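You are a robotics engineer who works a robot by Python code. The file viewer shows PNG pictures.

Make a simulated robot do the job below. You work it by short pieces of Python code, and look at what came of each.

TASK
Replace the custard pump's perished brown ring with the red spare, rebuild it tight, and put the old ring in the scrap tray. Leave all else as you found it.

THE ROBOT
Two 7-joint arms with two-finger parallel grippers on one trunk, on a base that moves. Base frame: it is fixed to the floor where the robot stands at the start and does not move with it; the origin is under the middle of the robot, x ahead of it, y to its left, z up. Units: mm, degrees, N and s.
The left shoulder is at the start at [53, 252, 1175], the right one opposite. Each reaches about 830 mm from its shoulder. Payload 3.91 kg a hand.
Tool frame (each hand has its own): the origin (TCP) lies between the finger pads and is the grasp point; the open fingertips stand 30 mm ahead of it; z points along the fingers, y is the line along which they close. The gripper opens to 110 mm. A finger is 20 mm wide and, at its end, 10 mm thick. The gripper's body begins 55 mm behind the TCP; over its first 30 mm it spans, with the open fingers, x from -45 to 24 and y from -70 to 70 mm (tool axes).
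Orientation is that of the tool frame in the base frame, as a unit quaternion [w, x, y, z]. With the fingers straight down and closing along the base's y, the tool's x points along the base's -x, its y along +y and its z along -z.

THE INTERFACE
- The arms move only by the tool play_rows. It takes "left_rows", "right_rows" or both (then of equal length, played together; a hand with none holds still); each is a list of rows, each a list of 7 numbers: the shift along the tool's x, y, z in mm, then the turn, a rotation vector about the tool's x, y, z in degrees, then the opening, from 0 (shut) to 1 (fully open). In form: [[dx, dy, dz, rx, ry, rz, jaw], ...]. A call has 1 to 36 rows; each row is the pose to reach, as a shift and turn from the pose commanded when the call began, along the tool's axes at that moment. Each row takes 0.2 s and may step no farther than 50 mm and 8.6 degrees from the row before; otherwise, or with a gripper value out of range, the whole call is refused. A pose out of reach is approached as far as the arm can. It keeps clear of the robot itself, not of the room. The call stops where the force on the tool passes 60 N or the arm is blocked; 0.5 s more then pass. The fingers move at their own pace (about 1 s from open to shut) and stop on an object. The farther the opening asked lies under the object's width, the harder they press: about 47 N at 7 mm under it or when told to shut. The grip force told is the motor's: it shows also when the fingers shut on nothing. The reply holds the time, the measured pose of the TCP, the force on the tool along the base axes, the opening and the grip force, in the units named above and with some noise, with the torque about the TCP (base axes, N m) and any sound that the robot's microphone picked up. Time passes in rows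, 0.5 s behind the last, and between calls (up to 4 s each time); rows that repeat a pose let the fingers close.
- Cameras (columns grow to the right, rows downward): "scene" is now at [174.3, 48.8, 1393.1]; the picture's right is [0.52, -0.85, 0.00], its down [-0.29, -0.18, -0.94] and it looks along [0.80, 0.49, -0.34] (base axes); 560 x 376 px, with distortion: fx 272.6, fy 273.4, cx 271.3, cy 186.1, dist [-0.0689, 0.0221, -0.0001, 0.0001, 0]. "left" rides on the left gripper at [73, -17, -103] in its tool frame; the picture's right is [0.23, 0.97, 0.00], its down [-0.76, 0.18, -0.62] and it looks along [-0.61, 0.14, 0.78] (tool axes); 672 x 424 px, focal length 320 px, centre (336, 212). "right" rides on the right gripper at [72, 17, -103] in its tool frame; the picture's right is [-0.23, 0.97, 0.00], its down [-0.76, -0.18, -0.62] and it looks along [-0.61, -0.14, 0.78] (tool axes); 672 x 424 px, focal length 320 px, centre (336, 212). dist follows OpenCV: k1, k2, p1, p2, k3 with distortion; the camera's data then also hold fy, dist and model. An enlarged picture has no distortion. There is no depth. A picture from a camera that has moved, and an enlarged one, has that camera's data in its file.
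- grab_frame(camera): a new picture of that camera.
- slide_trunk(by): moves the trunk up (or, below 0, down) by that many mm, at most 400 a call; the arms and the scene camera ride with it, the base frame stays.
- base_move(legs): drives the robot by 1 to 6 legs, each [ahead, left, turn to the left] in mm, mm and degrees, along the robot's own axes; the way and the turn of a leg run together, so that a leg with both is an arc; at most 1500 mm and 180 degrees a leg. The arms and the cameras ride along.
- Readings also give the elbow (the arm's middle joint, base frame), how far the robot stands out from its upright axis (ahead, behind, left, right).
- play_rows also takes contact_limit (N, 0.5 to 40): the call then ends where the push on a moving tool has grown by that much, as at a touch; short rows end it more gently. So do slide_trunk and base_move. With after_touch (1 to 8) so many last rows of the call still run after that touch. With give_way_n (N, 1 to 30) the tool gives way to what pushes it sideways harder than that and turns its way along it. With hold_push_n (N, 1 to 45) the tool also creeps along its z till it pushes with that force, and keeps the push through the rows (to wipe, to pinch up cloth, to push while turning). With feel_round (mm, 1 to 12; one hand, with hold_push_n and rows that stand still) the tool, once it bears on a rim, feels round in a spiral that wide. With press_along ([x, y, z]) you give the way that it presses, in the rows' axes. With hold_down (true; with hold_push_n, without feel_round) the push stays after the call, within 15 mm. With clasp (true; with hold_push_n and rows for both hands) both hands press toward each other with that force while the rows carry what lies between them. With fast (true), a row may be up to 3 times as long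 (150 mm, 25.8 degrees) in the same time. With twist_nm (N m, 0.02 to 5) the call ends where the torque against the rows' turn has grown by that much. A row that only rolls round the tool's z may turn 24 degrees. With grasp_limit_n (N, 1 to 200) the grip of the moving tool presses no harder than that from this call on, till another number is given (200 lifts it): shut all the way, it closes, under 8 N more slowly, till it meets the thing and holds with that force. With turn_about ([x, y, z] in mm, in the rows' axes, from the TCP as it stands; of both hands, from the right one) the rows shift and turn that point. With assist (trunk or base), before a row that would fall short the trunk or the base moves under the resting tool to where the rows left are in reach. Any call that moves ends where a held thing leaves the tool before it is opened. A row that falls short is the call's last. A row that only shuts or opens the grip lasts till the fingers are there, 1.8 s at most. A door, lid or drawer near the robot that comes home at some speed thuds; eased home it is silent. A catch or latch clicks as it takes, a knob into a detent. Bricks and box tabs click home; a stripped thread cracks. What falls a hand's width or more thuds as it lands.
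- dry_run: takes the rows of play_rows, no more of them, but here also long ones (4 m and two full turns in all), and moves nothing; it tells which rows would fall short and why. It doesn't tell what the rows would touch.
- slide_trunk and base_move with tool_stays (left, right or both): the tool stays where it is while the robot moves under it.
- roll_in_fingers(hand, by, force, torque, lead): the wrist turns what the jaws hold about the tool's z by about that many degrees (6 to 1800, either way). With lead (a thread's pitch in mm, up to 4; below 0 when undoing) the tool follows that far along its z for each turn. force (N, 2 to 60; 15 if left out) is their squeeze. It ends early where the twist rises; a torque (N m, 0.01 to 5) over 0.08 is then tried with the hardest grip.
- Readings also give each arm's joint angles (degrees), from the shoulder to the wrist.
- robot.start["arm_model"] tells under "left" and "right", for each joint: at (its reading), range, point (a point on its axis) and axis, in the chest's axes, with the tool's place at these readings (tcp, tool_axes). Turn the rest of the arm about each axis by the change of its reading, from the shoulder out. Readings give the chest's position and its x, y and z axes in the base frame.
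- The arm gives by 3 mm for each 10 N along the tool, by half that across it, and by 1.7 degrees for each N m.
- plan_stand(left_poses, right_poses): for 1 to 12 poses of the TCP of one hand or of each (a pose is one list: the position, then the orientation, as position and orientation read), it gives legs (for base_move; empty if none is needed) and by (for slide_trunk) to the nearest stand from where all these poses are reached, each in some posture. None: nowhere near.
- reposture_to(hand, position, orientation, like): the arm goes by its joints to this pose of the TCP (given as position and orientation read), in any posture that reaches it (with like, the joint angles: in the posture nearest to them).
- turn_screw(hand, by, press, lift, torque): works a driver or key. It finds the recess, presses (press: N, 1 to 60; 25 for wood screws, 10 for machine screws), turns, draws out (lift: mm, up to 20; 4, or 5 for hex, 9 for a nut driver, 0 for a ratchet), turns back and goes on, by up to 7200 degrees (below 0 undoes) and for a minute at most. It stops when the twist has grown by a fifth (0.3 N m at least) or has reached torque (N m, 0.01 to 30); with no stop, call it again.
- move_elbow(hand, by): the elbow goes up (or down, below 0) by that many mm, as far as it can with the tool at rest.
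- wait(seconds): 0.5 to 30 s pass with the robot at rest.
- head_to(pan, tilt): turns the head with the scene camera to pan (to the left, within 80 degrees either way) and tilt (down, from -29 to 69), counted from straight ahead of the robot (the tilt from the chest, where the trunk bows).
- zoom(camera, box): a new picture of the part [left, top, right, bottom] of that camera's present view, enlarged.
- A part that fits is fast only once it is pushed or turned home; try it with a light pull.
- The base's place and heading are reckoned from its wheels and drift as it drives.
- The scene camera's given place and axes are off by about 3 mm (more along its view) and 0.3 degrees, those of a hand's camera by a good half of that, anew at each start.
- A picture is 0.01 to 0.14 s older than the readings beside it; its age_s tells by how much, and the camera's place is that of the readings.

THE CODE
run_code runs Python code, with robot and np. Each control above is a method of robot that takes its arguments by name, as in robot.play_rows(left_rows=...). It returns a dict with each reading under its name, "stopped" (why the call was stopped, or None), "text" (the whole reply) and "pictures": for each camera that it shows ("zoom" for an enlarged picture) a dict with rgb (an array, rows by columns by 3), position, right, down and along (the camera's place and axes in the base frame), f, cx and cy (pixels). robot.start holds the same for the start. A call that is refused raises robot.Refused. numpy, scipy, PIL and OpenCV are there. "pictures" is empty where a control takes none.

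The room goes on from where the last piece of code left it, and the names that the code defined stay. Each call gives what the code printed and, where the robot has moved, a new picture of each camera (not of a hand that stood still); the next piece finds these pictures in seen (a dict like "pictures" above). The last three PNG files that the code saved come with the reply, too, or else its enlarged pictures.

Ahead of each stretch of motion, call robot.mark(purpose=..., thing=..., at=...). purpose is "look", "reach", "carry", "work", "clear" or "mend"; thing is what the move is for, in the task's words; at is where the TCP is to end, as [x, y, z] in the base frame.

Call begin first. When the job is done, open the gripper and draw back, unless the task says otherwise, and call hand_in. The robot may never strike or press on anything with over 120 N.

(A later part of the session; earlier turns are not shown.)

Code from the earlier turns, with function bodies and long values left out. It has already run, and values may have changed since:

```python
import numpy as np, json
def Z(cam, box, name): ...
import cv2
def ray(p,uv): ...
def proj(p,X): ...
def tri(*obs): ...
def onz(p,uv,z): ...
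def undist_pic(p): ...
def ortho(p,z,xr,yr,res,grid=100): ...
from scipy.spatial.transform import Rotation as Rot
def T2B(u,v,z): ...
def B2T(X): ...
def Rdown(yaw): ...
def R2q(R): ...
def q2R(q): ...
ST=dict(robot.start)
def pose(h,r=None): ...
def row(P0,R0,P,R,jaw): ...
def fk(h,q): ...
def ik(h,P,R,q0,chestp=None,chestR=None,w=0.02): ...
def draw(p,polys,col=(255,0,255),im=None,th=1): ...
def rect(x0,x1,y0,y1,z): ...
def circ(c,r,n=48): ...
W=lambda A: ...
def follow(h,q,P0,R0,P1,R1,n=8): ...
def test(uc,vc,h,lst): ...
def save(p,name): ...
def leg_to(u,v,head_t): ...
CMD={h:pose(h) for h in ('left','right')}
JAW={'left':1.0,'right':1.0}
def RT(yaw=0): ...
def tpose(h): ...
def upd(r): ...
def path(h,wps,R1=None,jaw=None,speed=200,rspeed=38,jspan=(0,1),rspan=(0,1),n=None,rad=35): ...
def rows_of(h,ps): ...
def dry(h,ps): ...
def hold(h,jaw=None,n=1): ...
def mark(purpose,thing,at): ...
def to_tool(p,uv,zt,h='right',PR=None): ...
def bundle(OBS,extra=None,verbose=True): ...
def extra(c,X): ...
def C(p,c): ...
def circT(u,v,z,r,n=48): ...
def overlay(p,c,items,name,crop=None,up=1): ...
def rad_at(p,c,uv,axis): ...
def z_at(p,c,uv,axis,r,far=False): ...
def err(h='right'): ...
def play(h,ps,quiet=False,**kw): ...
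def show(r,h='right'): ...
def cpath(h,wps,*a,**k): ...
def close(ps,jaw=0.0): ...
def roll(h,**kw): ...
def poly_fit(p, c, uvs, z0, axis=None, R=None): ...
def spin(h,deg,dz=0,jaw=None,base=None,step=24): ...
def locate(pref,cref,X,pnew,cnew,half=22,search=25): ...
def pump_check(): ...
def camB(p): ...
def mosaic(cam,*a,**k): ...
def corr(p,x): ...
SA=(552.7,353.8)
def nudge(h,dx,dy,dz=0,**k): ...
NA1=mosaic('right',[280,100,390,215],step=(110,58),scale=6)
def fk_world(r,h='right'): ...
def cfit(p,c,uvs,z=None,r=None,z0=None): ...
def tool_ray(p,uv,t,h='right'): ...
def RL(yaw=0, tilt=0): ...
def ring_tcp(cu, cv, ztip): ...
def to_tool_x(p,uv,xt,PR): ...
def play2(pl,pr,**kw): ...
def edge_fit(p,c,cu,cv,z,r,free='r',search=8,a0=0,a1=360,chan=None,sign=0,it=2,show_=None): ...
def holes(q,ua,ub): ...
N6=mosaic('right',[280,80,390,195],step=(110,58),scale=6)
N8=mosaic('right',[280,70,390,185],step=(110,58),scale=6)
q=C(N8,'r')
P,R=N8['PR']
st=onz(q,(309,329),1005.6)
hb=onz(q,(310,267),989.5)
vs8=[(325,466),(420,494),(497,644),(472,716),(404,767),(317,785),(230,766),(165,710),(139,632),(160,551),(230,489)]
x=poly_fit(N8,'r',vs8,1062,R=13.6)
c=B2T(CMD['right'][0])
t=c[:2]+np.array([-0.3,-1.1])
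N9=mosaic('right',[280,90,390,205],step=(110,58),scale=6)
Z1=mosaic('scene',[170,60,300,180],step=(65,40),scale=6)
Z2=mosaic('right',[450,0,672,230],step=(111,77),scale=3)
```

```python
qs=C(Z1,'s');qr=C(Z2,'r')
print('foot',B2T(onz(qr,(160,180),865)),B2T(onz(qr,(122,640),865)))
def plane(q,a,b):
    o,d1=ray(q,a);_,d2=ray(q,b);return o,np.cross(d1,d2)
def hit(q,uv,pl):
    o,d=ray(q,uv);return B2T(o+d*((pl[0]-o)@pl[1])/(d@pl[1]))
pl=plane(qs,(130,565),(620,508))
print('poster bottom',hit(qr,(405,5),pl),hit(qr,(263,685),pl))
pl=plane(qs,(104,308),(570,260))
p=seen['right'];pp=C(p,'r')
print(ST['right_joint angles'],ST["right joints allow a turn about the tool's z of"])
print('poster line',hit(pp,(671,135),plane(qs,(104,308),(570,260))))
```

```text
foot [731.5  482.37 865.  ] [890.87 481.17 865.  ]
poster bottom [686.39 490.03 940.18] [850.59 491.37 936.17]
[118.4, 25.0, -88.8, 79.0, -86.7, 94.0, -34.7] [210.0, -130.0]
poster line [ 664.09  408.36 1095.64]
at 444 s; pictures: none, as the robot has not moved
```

```python
def turn_poses(h,deg,piv,n=None,dz=0.0,shift=(0,0,0),jaw=None,jspan=(0,1)):
    P0,R0=CMD[h];c=P0+R0@np.array(piv,float);n=n or int(np.ceil(abs(deg)/0.8/8.3));out=[]
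    def ease(t,a=0.2):
        v=1/(1-a);return v*t*t/(2*a) if t<a else (1-v*(1-t)**2/(2*a) if t>1-a else v*(t-a/2))
    j0=JAW[h];j1=j0 if jaw is None else jaw
    for k in range(1,n+1):
        e=ease(k/n);R=R0@Rot.from_rotvec([0,0,np.radians(deg*e)]).as_matrix()
        out.append((c-R@np.array(piv,float)+R0[:,2]*dz*e+T2B(*shift)*e,R,j0+(j1-j0)*float(np.clip((k/n-jspan[0])/(jspan[1]-jspan[0]),0,1))))
    return out
print(T2B(1,0,0),T2B(0,0,0))
mark('work','right brass nut',(712,353.7,1025))
cmd0=CMD['right']
ps=turn_poses('right',90,(-1.25,0.17,0),shift=(0,0.3,0))
r=play('right',ps,hold_push_n=4,twist_nm=0.25)
print(r['text'][-600:])
N10=mosaic('right',[280,90,390,205],step=(110,58),scale=6);save(N10,'N10.png')
```

```text
[0.98 0.2  0.  ] [0. 0. 0.]
t=447.1 right uvz=[710.99, 355.82, 1029.6] yaw=-90.03 lean=[0.46, 0.52] F=[3.36 3.38 2.6 ] T=[0.06, -0.104, 0.02] w=26.3 gf=22.6 j7=54.9 err=[0. 0. 0.] stopped=
0.631, 0.776, 0.006]
right_contact_force: [2.6, 4.0, 2.6]
right_torque: [0.08, -0.09, 0.02]
right_grip_width: 26.3
right_grasp_force: 22.6
right_joint angles: [118.6, 24.8, -89.2, 78.4, -86.7, 94.0, 54.9]
right_elbow: [892.5, 343.0, 1199.1]
right joints allow a turn about the tool's z of: [120.0, -220.0]
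trunk travel left (down, up): [-430.0, 85.0]
robot x, y, heading: [620.0, -100.3, 102.9]
stands out: [675.0, 280.0, 522.0, 433.0]
chest position: [610.7, -60.7, 1176.6]
chest axes: [[-0.2052, 0.8938, -0.3987], [-0.9747, -0.2235, 0.0005], [-0.0886, 0.3887, 0.9171]]
head pan, tilt: [-14.0, 46.0]
at 447 s; pictures: scene, right, N10.png
```

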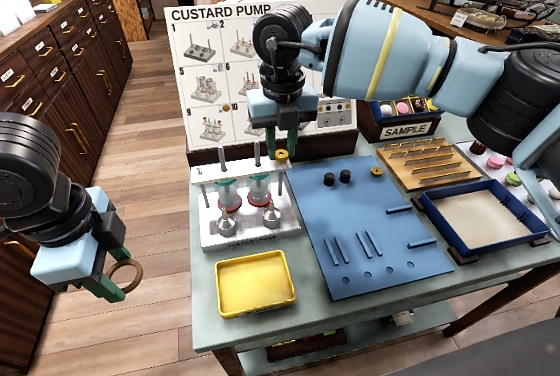

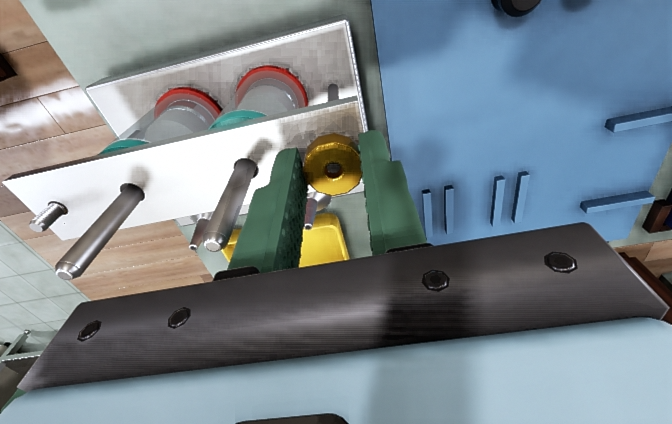

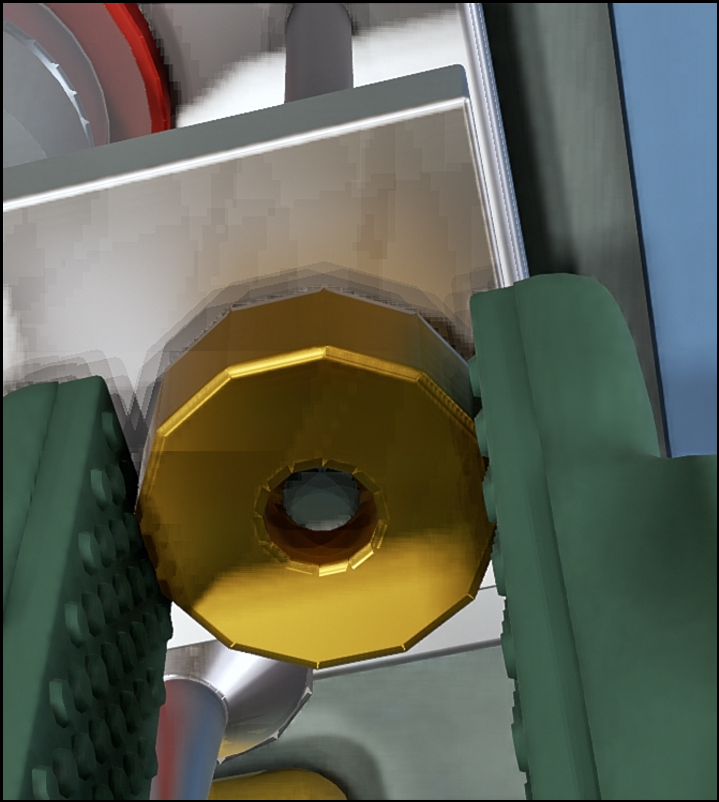

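```python
CMD['right']=(ps[-1][0],ps[-1][1])
Pc,Rc=cmd0;axis=B2T(Pc+Rc@np.array([-1.25,0.17,0]))+np.array([0.2,0.45,0]);print(axis)
ps2=path('right',[tuple(axis)],R1=Rc,jaw=35/110,jspan=(0,0.12),rspan=(0.15,1),n=17)
r=play('right',hold('right',35/110)+[(p[0],p[1],35/110) for p in path('right',[tuple(axis)],R1=Rc,n=14)])
N11=mosaic('right',[280,90,390,205],step=(110,58),scale=6);save(N11,'N11.png')
```

```text
[ 712.26  352.93 1031.8 ]
t=451.6 right uvz=[711.33, 352.59, 1028.5] yaw=0.02 lean=[0.13, 0.1] F=[ 0.3   0.45 -0.3 ] T=[0.0, 0.0, 0.03] w=35.5 gf=0.0 j7=-34.9 err=[-0.92 -0.34 -3.3 ] stopped=
at 452 s; pictures: scene, right, N11.png
```

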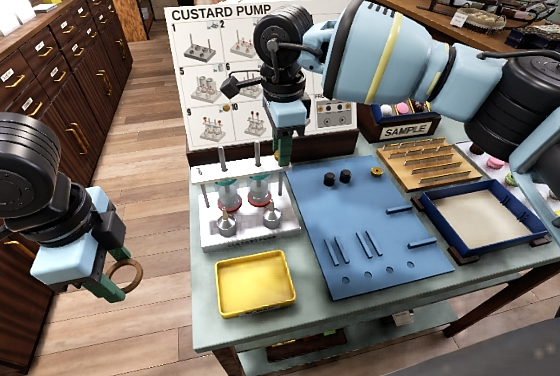

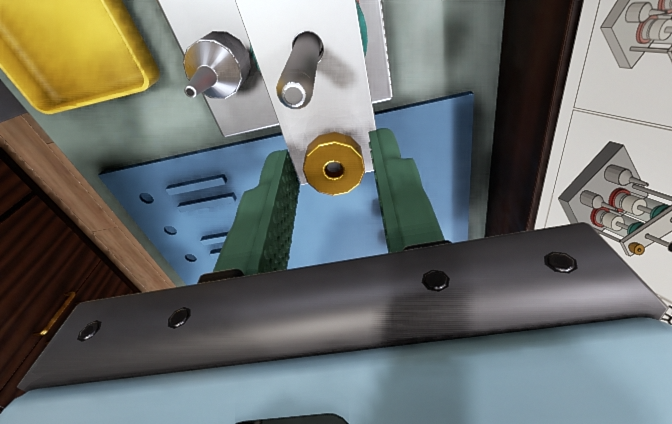

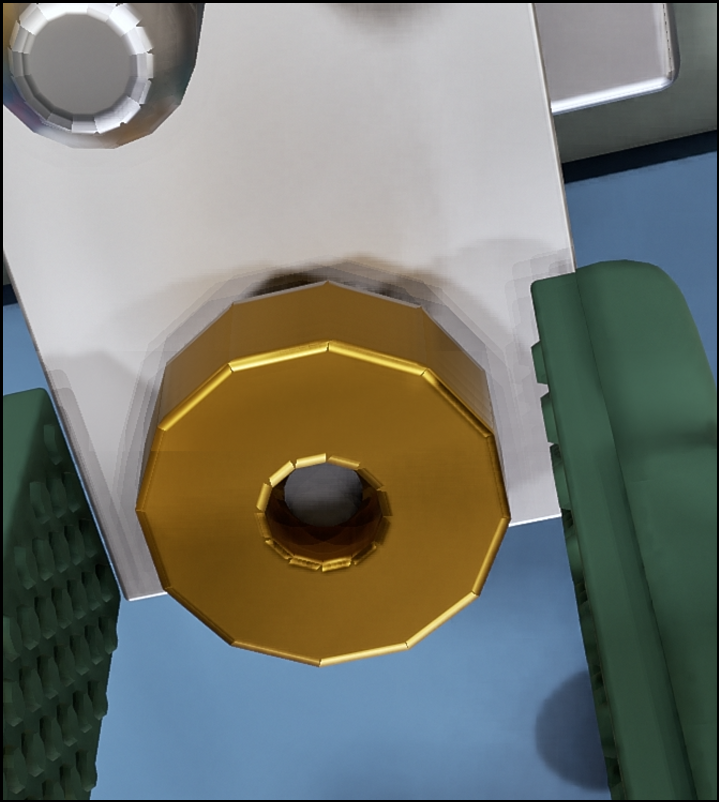

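```python
vs11=[(328,341),(425,368),(492,436),(511,520),(476,597),(408,648),(321,666),(233,647),(165,590),(136,510),(160,428),(230,365)]
x=poly_fit(N11,'r',vs11,1010,R=13.6);P,R=N11['PR'];print(x,R.T@(T2B(*x[:3])-P))
```

```text
[ 710.94  353.49 1010.79   15.22   13.6 ] [ 0.44  0.87 17.71]
at 452 s; pictures: none, as the robot has not moved
```

```python
r=play('right',nudge('right',0.4,0.8,-1.5,jaw=29/110,n=2),quiet=True)
r=roll('right',by=1440,force=20,torque=0.08,lead=1.25)
print([l for l in r['text'].split('\n') if any(k in l for k in('roll','stroke','stop','heard','short'))])
N12=mosaic('right',[280,90,390,205],step=(110,58),scale=6);save(N12,'N12.png')
```

```text
t=510.8 right uvz=[711.1, 354.37, 1026.3] yaw=169.35 lean=[0.25, -1.1] F=[-0.1  -0.49  0.  ] T=[-0.004, -0.02, 0.0] w=41.4 gf=0.1 j7=154.3 err=[0. 0. 0.] stopped=
    left_mean force : [-0.04, 0.17, -0.09]
    right_mean force : [0.08, 0.03, 0.12]
    fingers rolled : 1090.0
    strokes : 7
['fingers rolled: 1090.0', 'strokes: 7']
at 511 s; pictures: scene, right, N12.png
```

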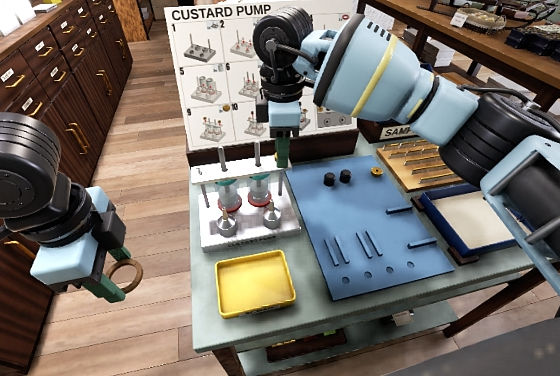

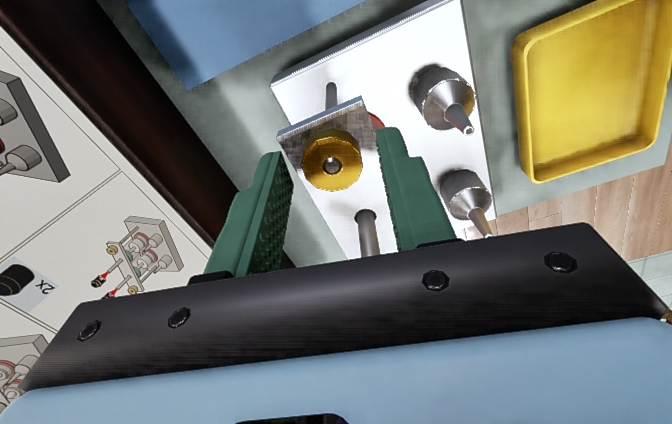

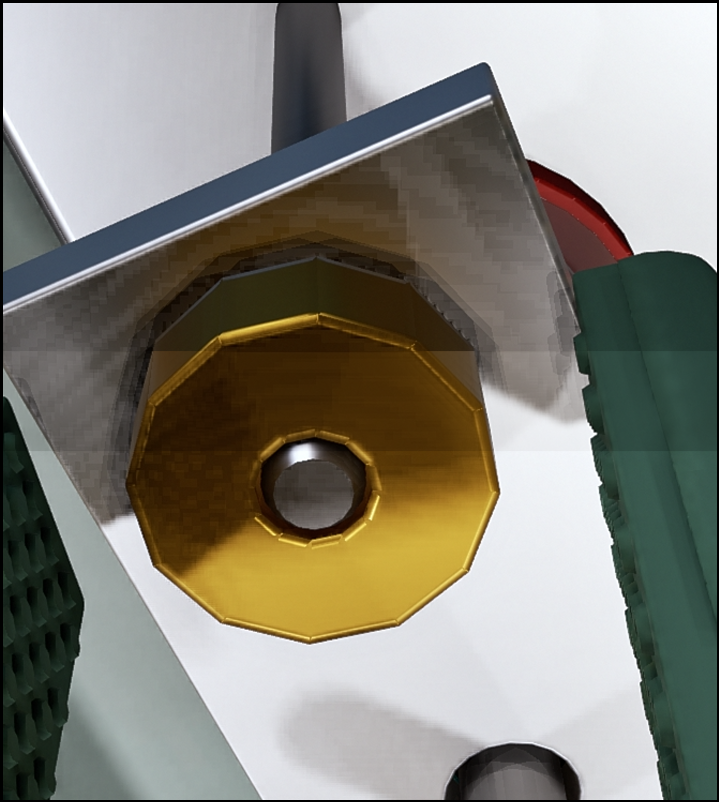

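```python
print(r['text'][:700])
vs12=[(318,314),(413,342),(481,409),(500,492),(469,572),(399,626),(311,643),(222,624),(156,568),(128,486),(151,402),(221,337)]
x=poly_fit(N12,'r',vs12,1007,R=13.6);P,R=N12['PR'];print(x,R.T@(T2B(*x[:3])-P))
q=C(N12,'r')
print('stud top z',z_at(N12,'r',(313,495),x[:2]) if False else '')
Z3=mosaic('scene',[255,135,305,180],step=(50,45),scale=16);save(Z3,'Z3.png')
```

```text
time_s: 510.8
left_position: [380.3, 259.0, 1000.7]
left_orientation: [0.025, -0.101, 0.995, 0.001]
left_contact_force: [-0.7, -0.1, -0.1]
left_mean force: [-0.04, 0.17, -0.09]
left_torque: [-0.02, 0.01, 0.0]
left_grip_width: 52.9
left_grasp_force: 17.0
left_joint angles: [120.9, 43.0, -94.4, 123.0, 95.6, -84.9, -11.7]
left_elbow: [104.0, 105.6, 1200.3]
right_position: [623.6, 492.3, 1026.3]
right_orientation: [0.009, 1.0, 0.01, 0.004]
right_contact_force: [0.0, -0.5, 0.0]
right_mean force: [0.08, 0.03, 0.12]
right_torque: [0.0, -0.02, 0.0]
right_grip_width: 41.4
right_grasp_force: 0.1
right_joint angles: [107.0, 22.9, -70.8, 77.6, -99.1, 105.6, 154.3]
right_elbow: [881.1, 344.5, 1142.8]
tru
[ 712.88  353.24 1007.17    4.63   13.6 ] [ 1.81  0.44 19.15]
stud top z 
at 511 s; pictures: Z3.png
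```

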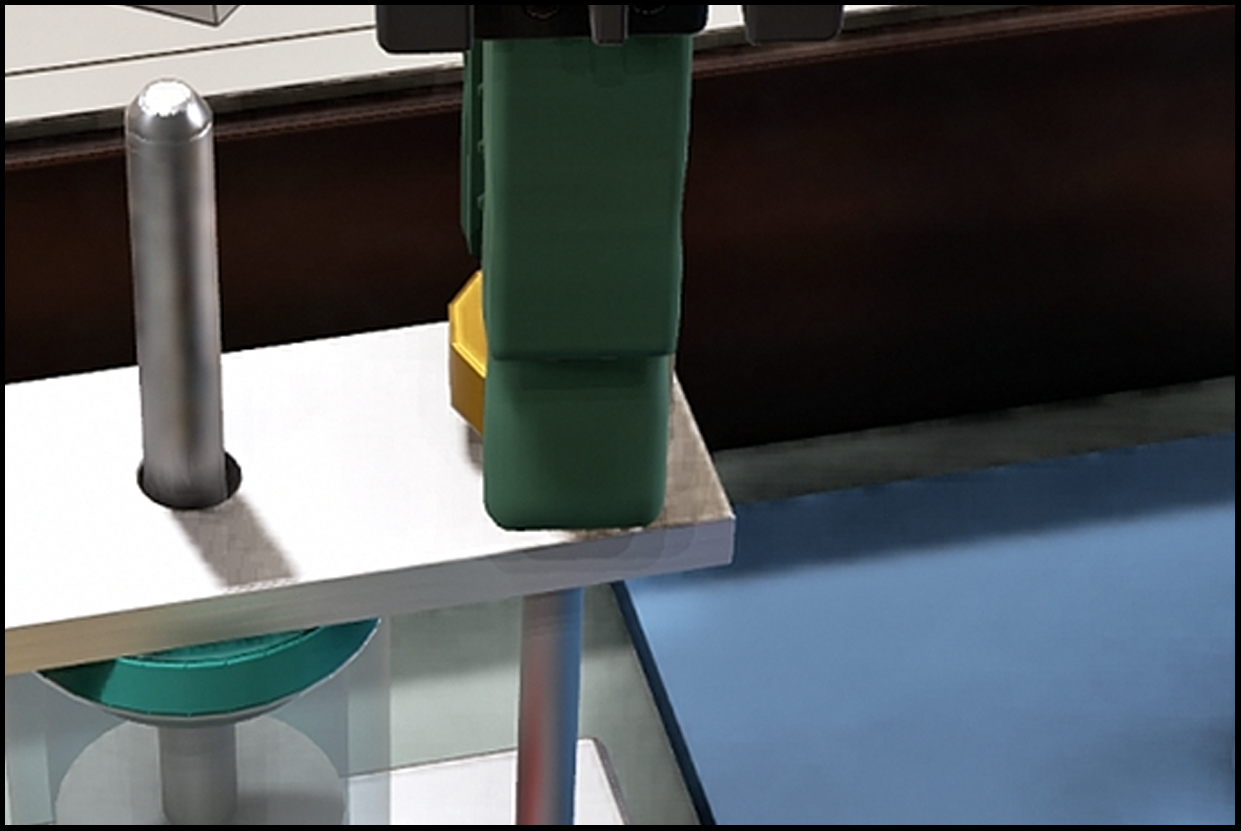

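```python
for k,v in list(globals().items()):
    if isinstance(v,dict) and 'rgb' in v and 'PR' in v and v.get('cam')=='right':
        print(k,np.round(B2T(v['PR'][0]),1),v['rgb'].shape)
print(r['text'][700:])
```

```text
q [ 711.1  354.4 1026.3] (802, 719, 3)
NB4 [ 712.9  353.8 1034.7] (802, 719, 3)
NB5 [927.7 385.6 905. ] (802, 719, 3)
NA0 [ 552.9  351.8 1024.5] (802, 719, 3)
NA1 [ 552.1  354.3 1023.7] (802, 719, 3)
NA2 [ 551.9  354.  1032.5] (802, 719, 3)
NA3 [969.9 385.2 902.2] (802, 719, 3)
B0 [ 635.1  354.3 1032.1] (1083, 1062, 3)
B1 [ 632.7  354.3 1009.5] (1083, 1062, 3)
B2 [ 631.5  354.8 1089.4] (1083, 1062, 3)
P1 [ 599.9  353.  1076. ] (1204, 1103, 3)
P2 [ 601.   352.7 1047. ] (1204, 1103, 3)
P3 [ 600.   351.9 1091.2] (1204, 1103, 3)
P4 [ 600.6  354.2 1122.8] (1204, 1103, 3)
Q1 [ 599.8  352.8 1016.1] (1204, 1173, 3)
Q2 [599.8 352.7 975. ] (1354, 1252, 3)
Q3 [ 599.8  352.6 1006.2] (1354, 1252, 3)
Q4 [798.8 295.5 947.6] (1083, 1002, 3)
R8 [798.8 295.5 947.6] (916, 1297, 3)
T1 [786.2 200.7 931. ] (966, 1049, 3)
T2 [784.8 201.6 908.6] (834, 1189, 3)
T3 [784.8 202.  908.9] (834, 1189, 3)
T4 [785.4 200.2 930.7] (834, 1189, 3)
T5 [595.3 353.  954.9] (966, 1049, 3)
T6 [596.2 354.1 929.9] (834, 1189, 3)
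T7 [596.2 354.1 929.9] (1066, 1434, 3)
T8 [596.3 353.2 921.8] (834, 1189, 3)
Q5 [798.9 296.  973.5] (987, 951, 3)
Q6 [796.  294.  945.9] (1354, 1252, 3)
Q7 [ 599.1  354.4 1000.7] (1354, 1252, 3)
Q8 [596.9 353.6 973.8] (1234, 1189, 3)
P5 [ 867.2  291.  1032.6] (1273, 839, 3)
P6 [ 599.1  355.2 1108.7] (1369, 839, 3)
P7 [ 788.5  292.  1128.9] (927, 1234, 3)
P8 [ 867.   292.9 1035.3] (1273, 839, 3)
P9 [ 868.8  292.9 1003. ] (1273, 839, 3)
P10 [ 866.7  294.8 1015.6] (1273, 839, 3)
P11 [ 598.7  353.  1043.5] (1273, 839, 3)
B3 [960.  223.4 931.4] (1083, 1062, 3)
B4 [960.7 222.2 917.8] (1083, 1062, 3)
B5 [ 631.8  354.2 1080. ] (1083, 1062, 3)
B6 [ 632.1  353.2 1007.4] (1083, 1062, 3)
N5 [927.8 386.8 930. ] (802, 719, 3)
N6 [927.8 386.8 930. ] (802, 719, 3)
N7 [925.5 385.5 906.3] (802, 719, 3)
N8 [ 710.   354.4 1082.8] (802, 719, 3)
N9 [ 710.9  353.6 1031.8] (802, 719, 3)
Z2 [ 710.9  353.6 1031.8] (713, 684, 3)
qr [ 710.9  353.6 1031.8] (713, 684, 3)
N10 [ 711.   355.8 1029.6] (802, 719, 3)
N11 [ 711.3  352.6 1028.5] (802, 719, 3)
N12 [ 711.1  354.4 1026.3] (802, 719, 3)
nk travel left (down, up): [-430.0, 85.0]
robot x, y, heading: [620.0, -100.4, 102.9]
stands out: [636.0, 280.0, 523.0, 433.0]
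chest position: [608.7, -61.7, 1177.3]
chest axes: [[-0.2051, 0.8939, -0.3985], [-0.9747, -0.2236, 0.0], [-0.0891, 0.3884, 0.9172]]
head pan, tilt: [-14.0, 46.0]
fingers rolled: 1090.0
strokes: 7
at 511 s; pictures: none, as the robot has not moved
```

```python
from PIL import Image
im=np.hstack([NA1['rgb'][230:630,110:520],N12['rgb'][280:680,110:520]])
Image.fromarray(cv2.resize(im,None,fx=2,fy=2,interpolation=cv2.INTER_CUBIC)).save('cmp.png')
```

```text
at 511 s; pictures: cmp.png
```

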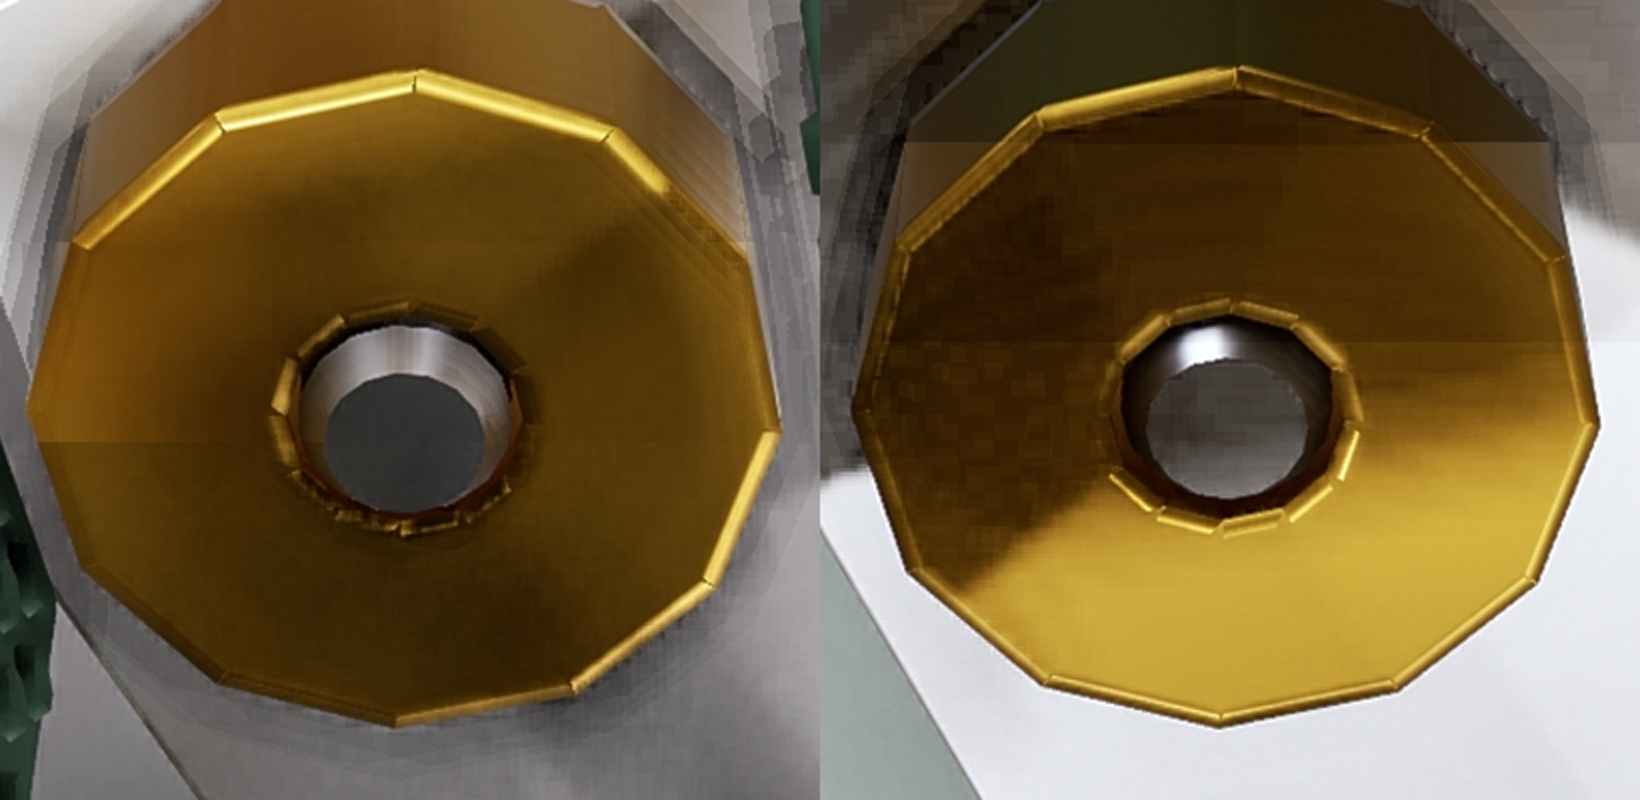

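```python
r=roll('right',by=300,force=20,torque=0.08,lead=1.25)
print(r['text'][-300:], r['stopped'])
N13=mosaic('right',[280,90,390,205],step=(110,58),scale=6)
im=np.hstack([NA1['rgb'][180:630,110:520],N13['rgb'][230:680,110:520]])
Image.fromarray(cv2.resize(im,None,fx=2,fy=2,interpolation=cv2.INTER_CUBIC)).save('cmp.png')
```

```text
t=536.9 right uvz=[711.11, 353.96, 1025.8] yaw=-130.72 lean=[0.0, -0.72] F=[ 0.16  0.78 -0.5 ] T=[0.016, 0.027, 0.0] w=41.4 gf=0.1 j7=94.7 err=[0. 0. 0.] stopped=
    left_mean force : [0.06, 0.25, 0.01]
    right_mean force : [-0.19, -0.26, 0.02]
    fingers rolled : 300.0
    strokes : 3
 up): [-430.0, 85.0]
robot x, y, heading: [620.0, -100.4, 102.9]
stands out: [641.0, 280.0, 523.0, 435.0]
chest position: [608.7, -61.7, 1177.3]
chest axes: [[-0.2051, 0.8939, -0.3985], [-0.9747, -0.2236, 0.0], [-0.0891, 0.3884, 0.9172]]
head pan, tilt: [-14.0, 46.0]
fingers rolled: 300.0
strokes: 3 None
at 537 s; pictures: scene, right, cmp.png
```

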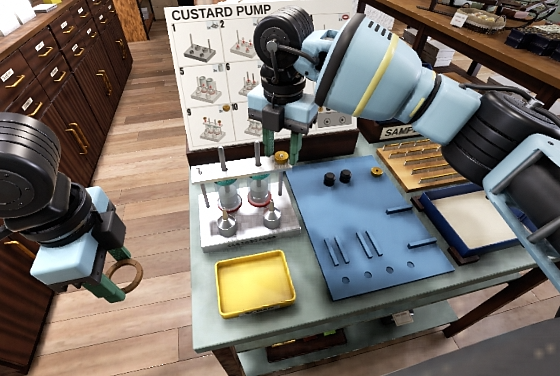

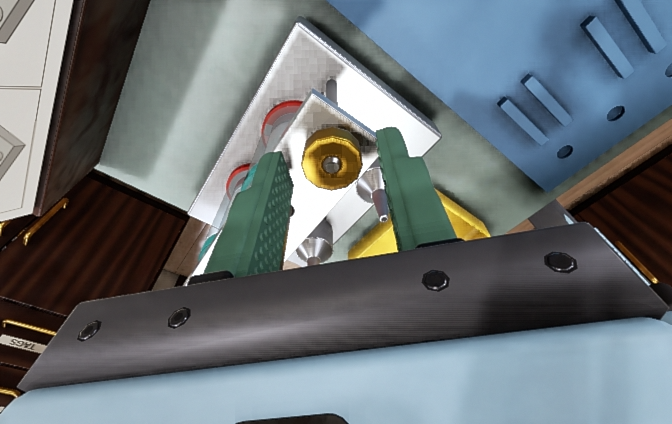

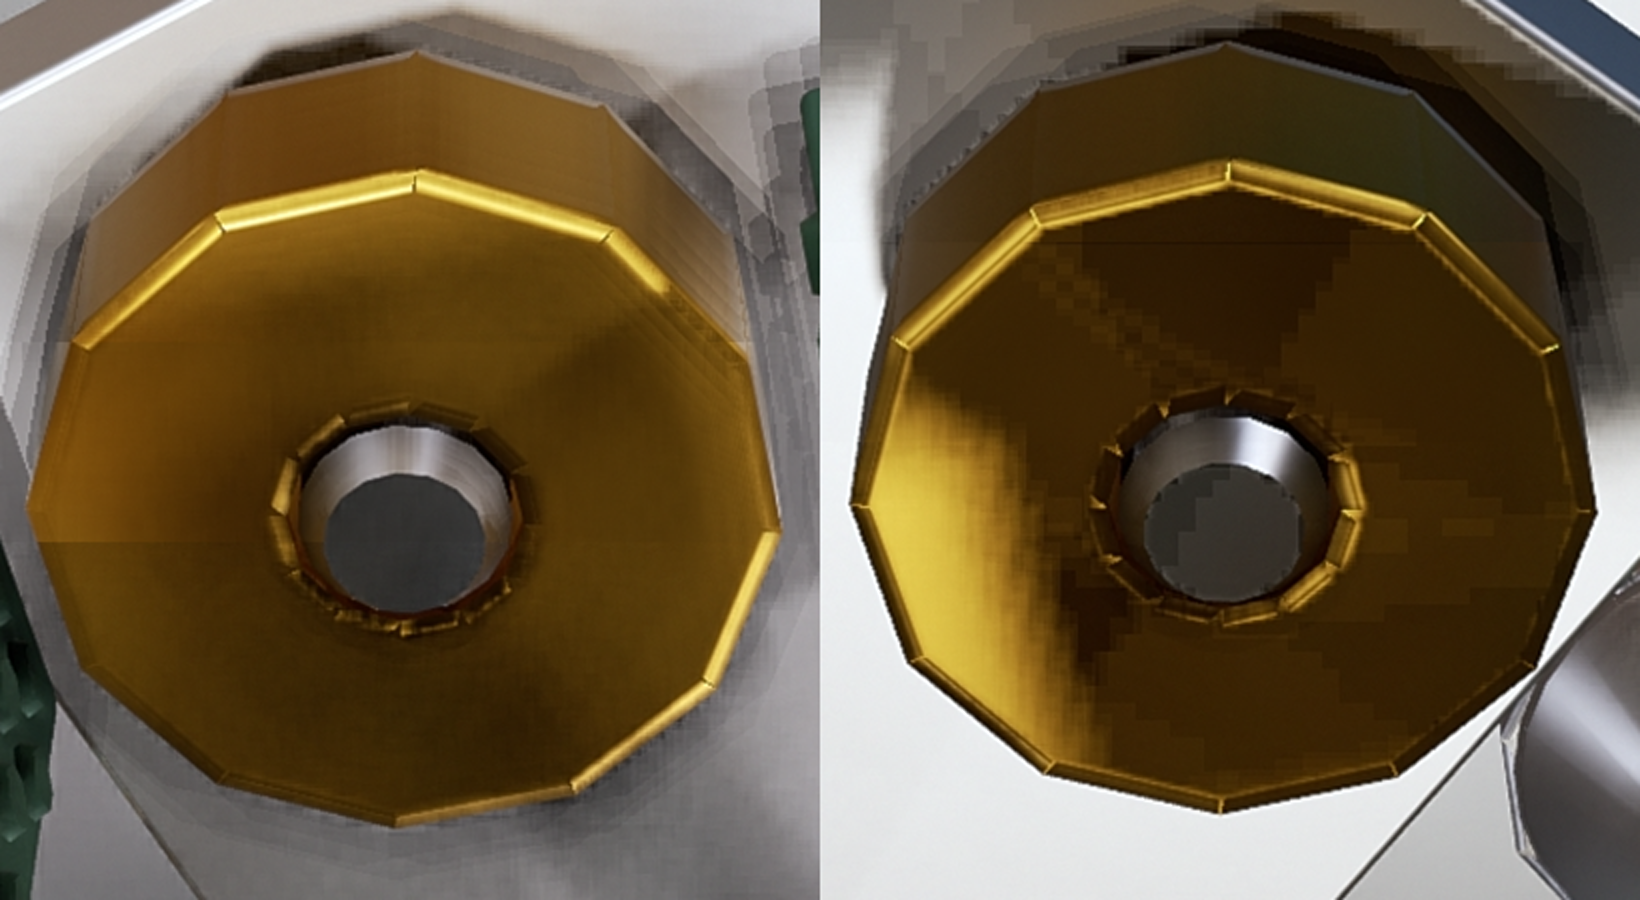

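```python
xa=poly_fit(N6,'r',[(410,679),(487,697),(535,741),(335,692),(283,734)],886,R=13.6);print(xa)
c=B2T(CMD['right'][0])
ps=path('right',[(c[0],c[1],1085),(880,375,1060),(970.8,384.8,975),(970.8,384.8,932)],R1=RT(0),jaw=38/110,speed=200,rspeed=42,rspan=(0.1,0.92),rad=45)
print(len(ps),dry('right',ps))
mark('reach','left brass nut',(970.8,384.8,905))
r=play('right',ps)
N14=mosaic('right',[280,80,390,195],step=(110,58),scale=6);save(N14,'N14.png')
```

```text
[997.54 382.08 838.72  14.82  13.58]
24 every row is in reach
t=542.2 right uvz=[972.27, 383.99, 933.3] yaw=0.13 lean=[0.1, -0.13] F=[0.36 0.23 0.1 ] T=[-0.012, -0.008, 0.01] w=38.6 gf=0.0 j7=-68.9 err=[ 1.47 -0.81  1.3 ] stopped=
at 542 s; pictures: scene, right, N14.png
```

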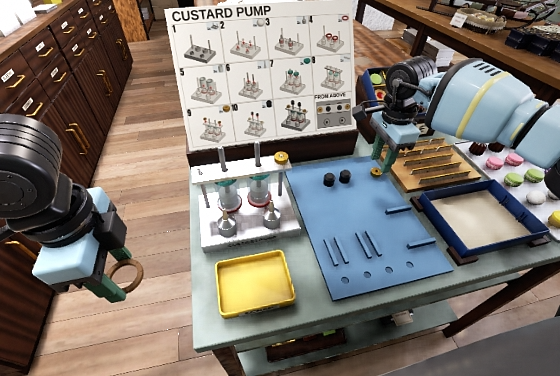

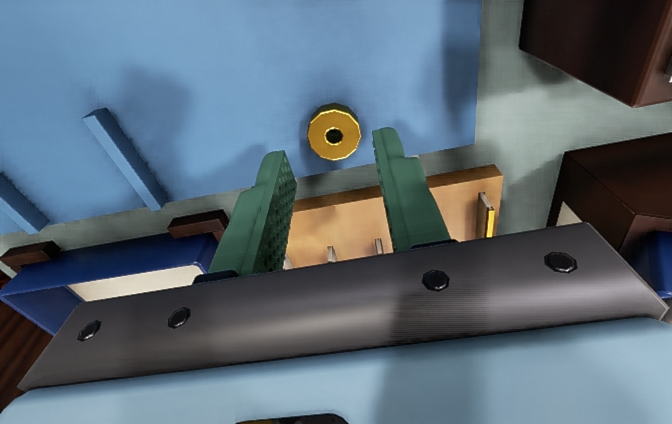

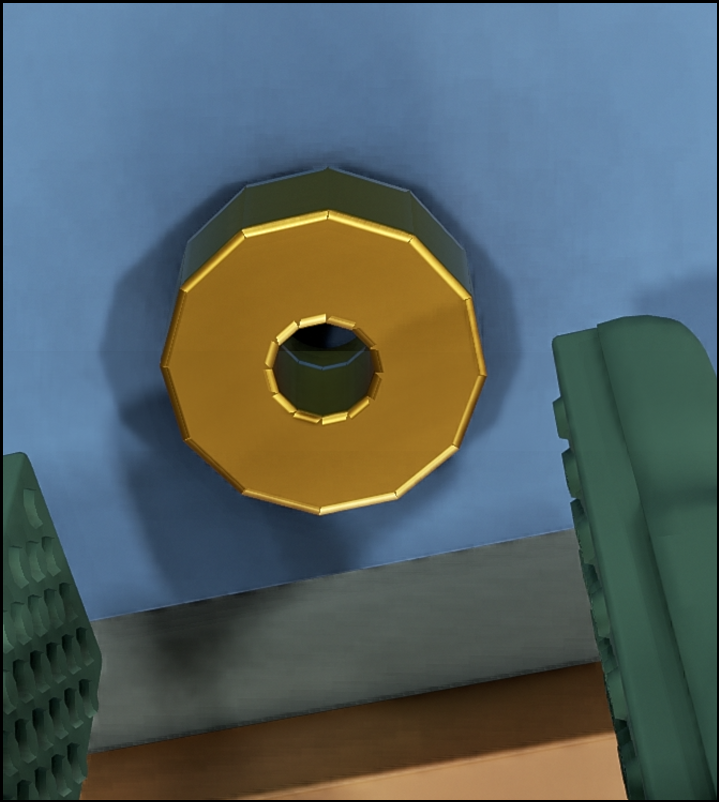

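```python
vs14=[(328,212),(413,235),(470,297),(487,376),(459,448),(398,496),(320,514),(243,494),(186,440),(161,366),(180,290),(243,231)]
x=poly_fit(N14,'r',vs14,886,R=13.6);P,R=N14['PR'];nt=R.T@(T2B(*x[:3])-P);print(x,nt)
```

```text
[969.58 385.23 886.92 -14.68  13.6 ] [ 2.77  1.35 46.37]
at 542 s; pictures: none, as the robot has not moved
```

```python
r=play('right',close(nudge('right',2.2,1.3,27,speed=70)),grasp_limit_n=25)
N15=mosaic('right',[280,100,390,215],step=(110,58),scale=6);save(N15,'N15.png')
```

```text
t=543.9 right uvz=[967.87, 384.91, 905.9] yaw=0.13 lean=[0.24, 0.09] F=[-0.69  0.14  0.4 ] T=[0.002, 0.01, 0.01] w=26.7 gf=22.7 j7=-68.8 err=[-0.73 -1.19  0.9 ] stopped=
at 544 s; pictures: scene, right, N15.png
```

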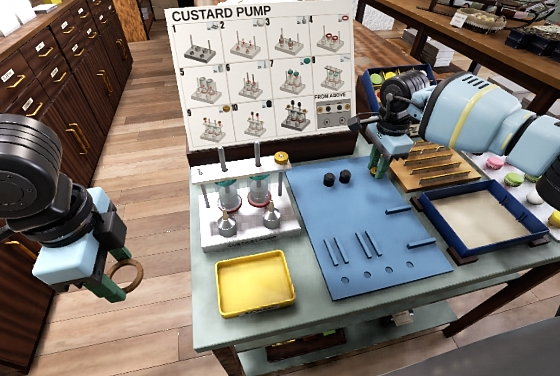

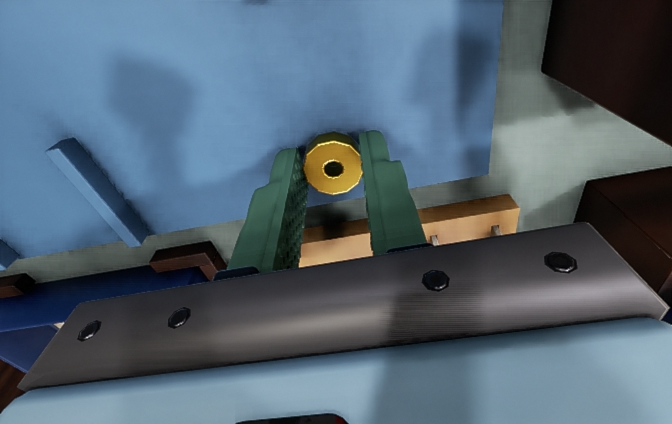

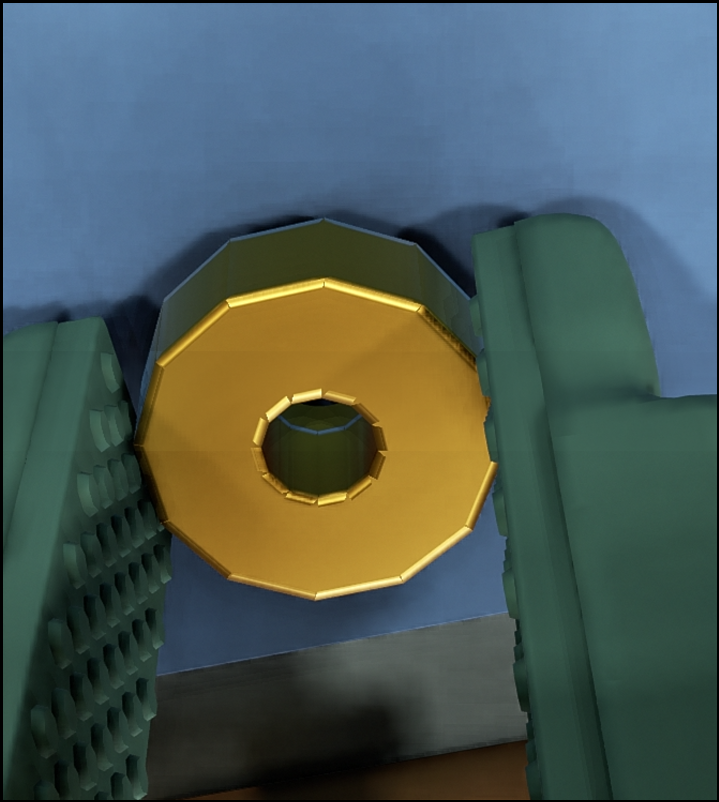

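```python
vs15=[(324,279),(419,306),(497,461),(471,530),(403,580),(316,599),(228,579),(163,524),(137,446),(158,364),(228,301)]
x=poly_fit(N15,'r',vs15,886,R=13.6);P,R=N15['PR'];NT=R.T@(T2B(*x[:3])-P);print(x,NT)
tg=(SA[0]+NT[0],SA[1]-NT[1]-0.5)
mark('carry','left brass nut',(tg[0],tg[1],1030))
c=B2T(CMD['right'][0])
r=play('right',path('right',[(c[0],c[1],c[2]+8)],speed=25),contact_limit=8,quiet=True)
if not r['stopped']:
    ps=path('right',[(c[0],c[1],965),(780,364,1108),(tg[0]+10,tg[1],1108),(tg[0],tg[1],1082)],speed=200,rad=50)
    print(len(ps),dry('right',ps))
    r=play('right',ps)
else: show(r,'right')
N16=mosaic('right',[280,70,390,185],step=(110,58),scale=6);save(N16,'N16.png')
```

```text
[968.57 385.2  885.6   15.11  13.6 ] [-0.62  0.26 20.3 ]
19 every row is in reach
t=548.9 right uvz=[550.05, 353.18, 1079.7] yaw=0.13 lean=[0.23, -0.02] F=[-0.44 -0.62 -1.  ] T=[-0.027, 0.016, -0.01] w=26.3 gf=23.1 j7=-32.8 err=[-2.04  0.14 -2.3 ] stopped=
at 549 s; pictures: scene, right, N16.png
```

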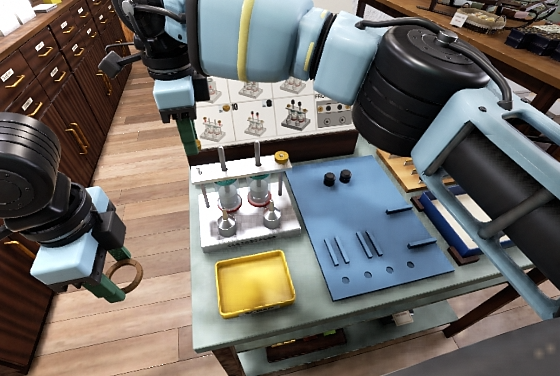

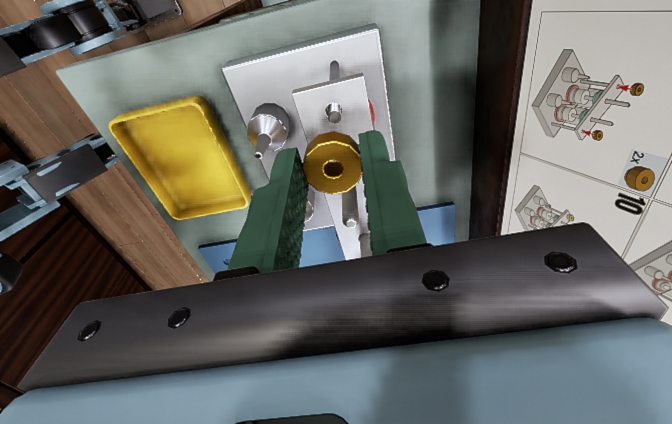

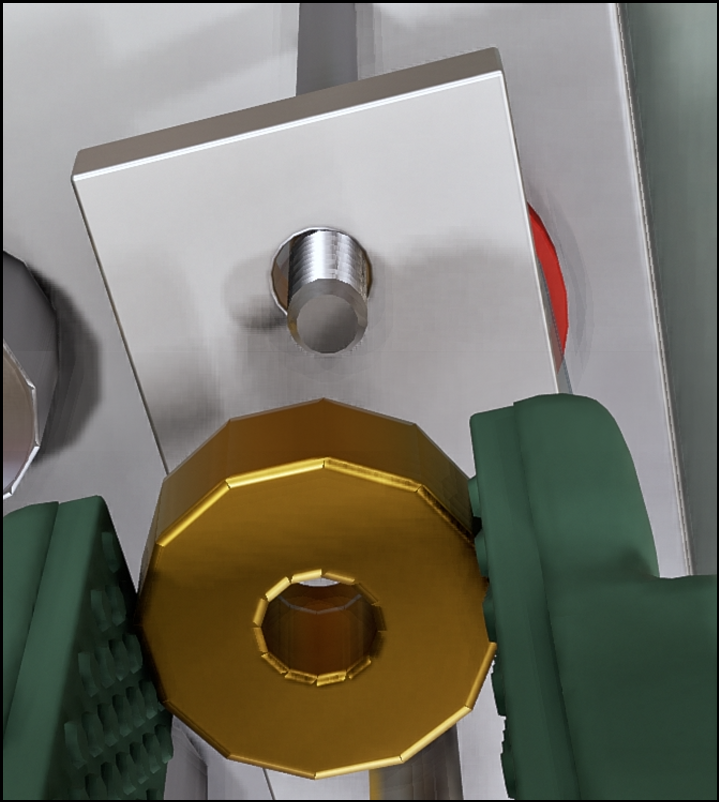

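```python
q=C(N16,'r');P,R=N16['PR']
st=onz(q,(328,323),1005.6);print('stud top',B2T(st),'tool',R.T@(st-P))
e=edge_fit(N16,'r',*B2T(st)[:2],1005.6,3.1,search=4);print(e)
print('hole',edge_fit(N16,'r',*B2T(onz(q,(322,276),989.5))[:2],989.5,5.5,search=4,a0=100,a1=290))
print('hole B',edge_fit(N8,'r',710.9,353.8,989.5,5.5,search=4,a0=70,a1=290))
a,b=[B2T(onz(q,uv,989.5)) for uv in[(72,179),(503,70)]];print(a,b,np.linalg.norm(a-b))
q8=C(N8,'r');a,b=[B2T(onz(q8,uv,989.5)) for uv in[(152,449),(540,364)]];print(a,b,np.linalg.norm(a-b))
vs16=[(324,458),(419,485),(497,641),(471,709),(403,759),(316,778),(228,758),(163,703),(137,625),(158,543),(228,480)]
x=poly_fit(N16,'r',vs16,1060,R=13.6);print(x,R.T@(T2B(*x[:3])-P))
S33=mosaic('scene',[185,130,300,255],step=(58,42),scale=10);save(S33,'S33.png')
```

```text
stud top [ 549.68  354.39 1005.6 ] tool [ 0.66  1.24 74.1 ]
[ 549.74  354.27 1005.6     2.92    0.01   87.  ]
hole [551.44 353.37 989.5    5.24   0.05  45.  ]
hole B [711.24 353.72 989.5    5.2    0.03  37.  ]
[535.91 331.5  989.5 ] [535.44 375.03 989.5 ] 43.52879893441238
[726.77 331.89 989.5 ] [726.99 375.31 989.5 ] 43.415202693849515
[ 550.7   353.44 1059.37   15.03   13.6 ] [-0.57  0.27 20.33]
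at 549 s; pictures: S33.png
```

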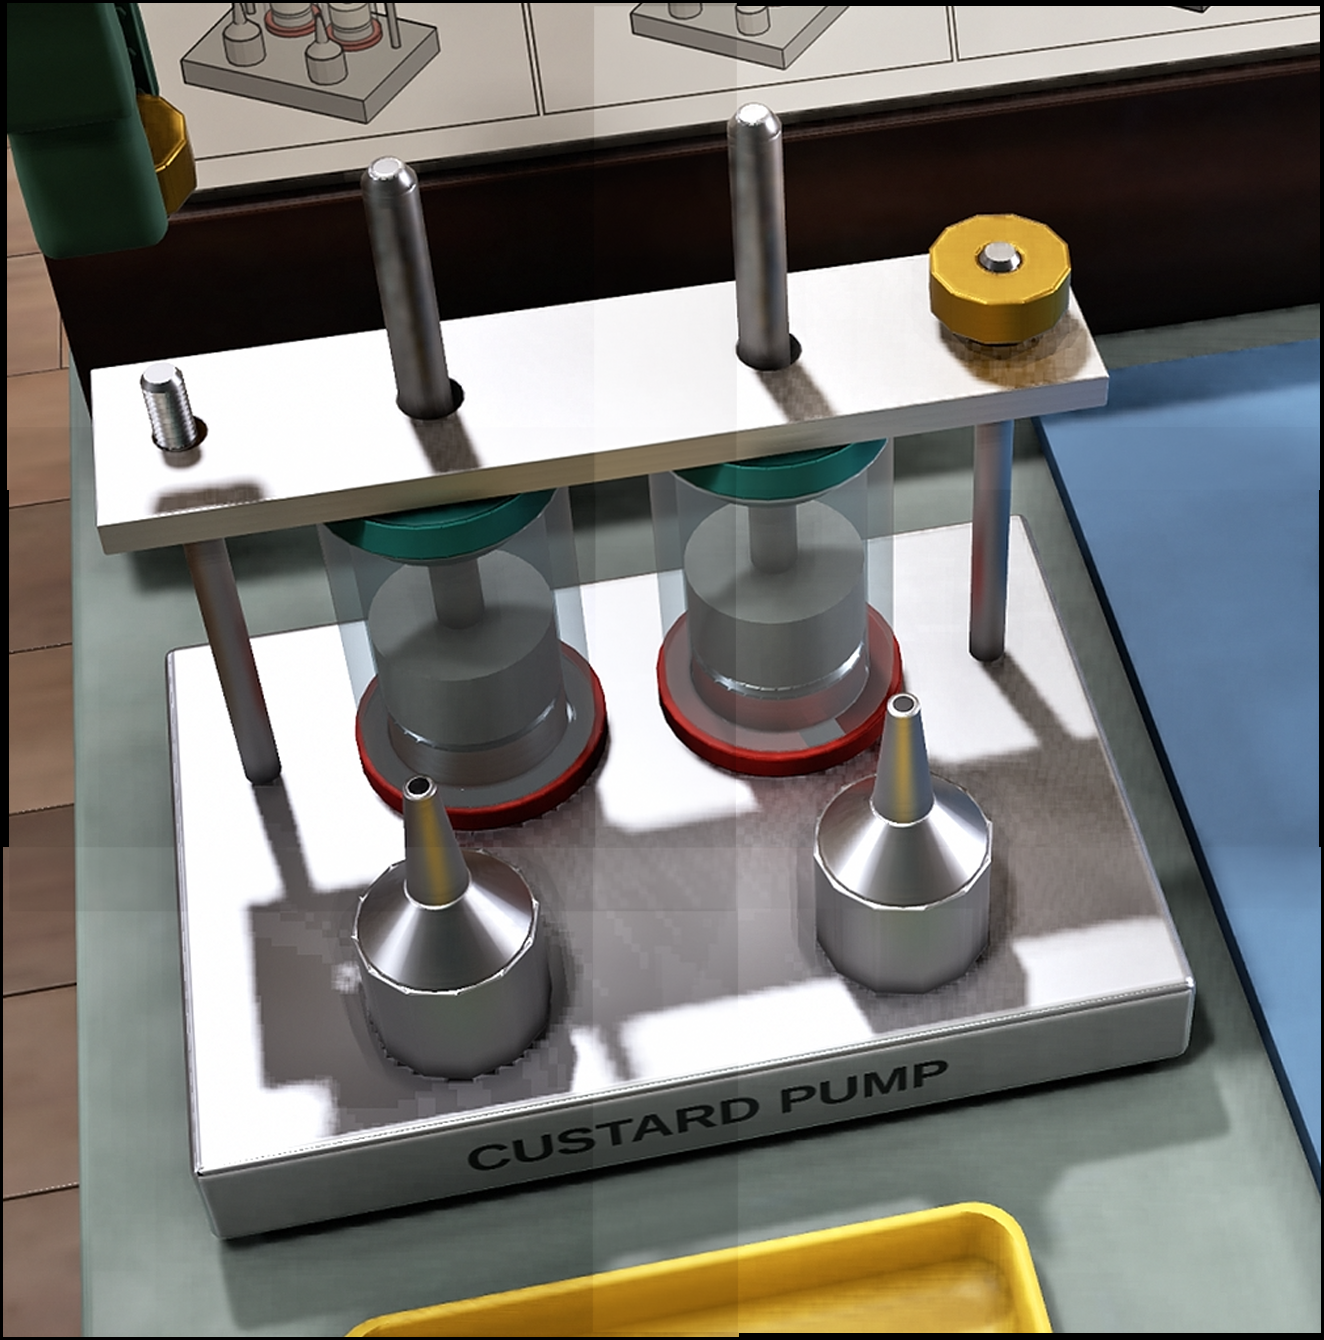

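```python
c=B2T(CMD['right'][0]);print(c)
t=c[:2]+np.array([-0.8,0.8])
r=play('right',path('right',[(t[0],t[1],1062),(t[0],t[1],1026)],speed=25,rad=8),contact_limit=4)
N17=mosaic('right',[280,90,390,205],step=(110,58),scale=6);save(N17,'N17.png')
```

```text
[ 552.08  353.04 1082.  ]
t=552.0 right uvz=[551.77, 354.56, 1041.7] yaw=0.25 lean=[0.13, 0.1] F=[-1.57 -0.18  1.  ] T=[0.016, 0.078, 0.0] w=26.3 gf=22.5 j7=-31.8 err=[0.48 0.72 0.  ] stopped=stopped in row 13 (right hand): the force on the tool changed by as much as was asked; the
at 552 s; pictures: scene, right, N17.png
```

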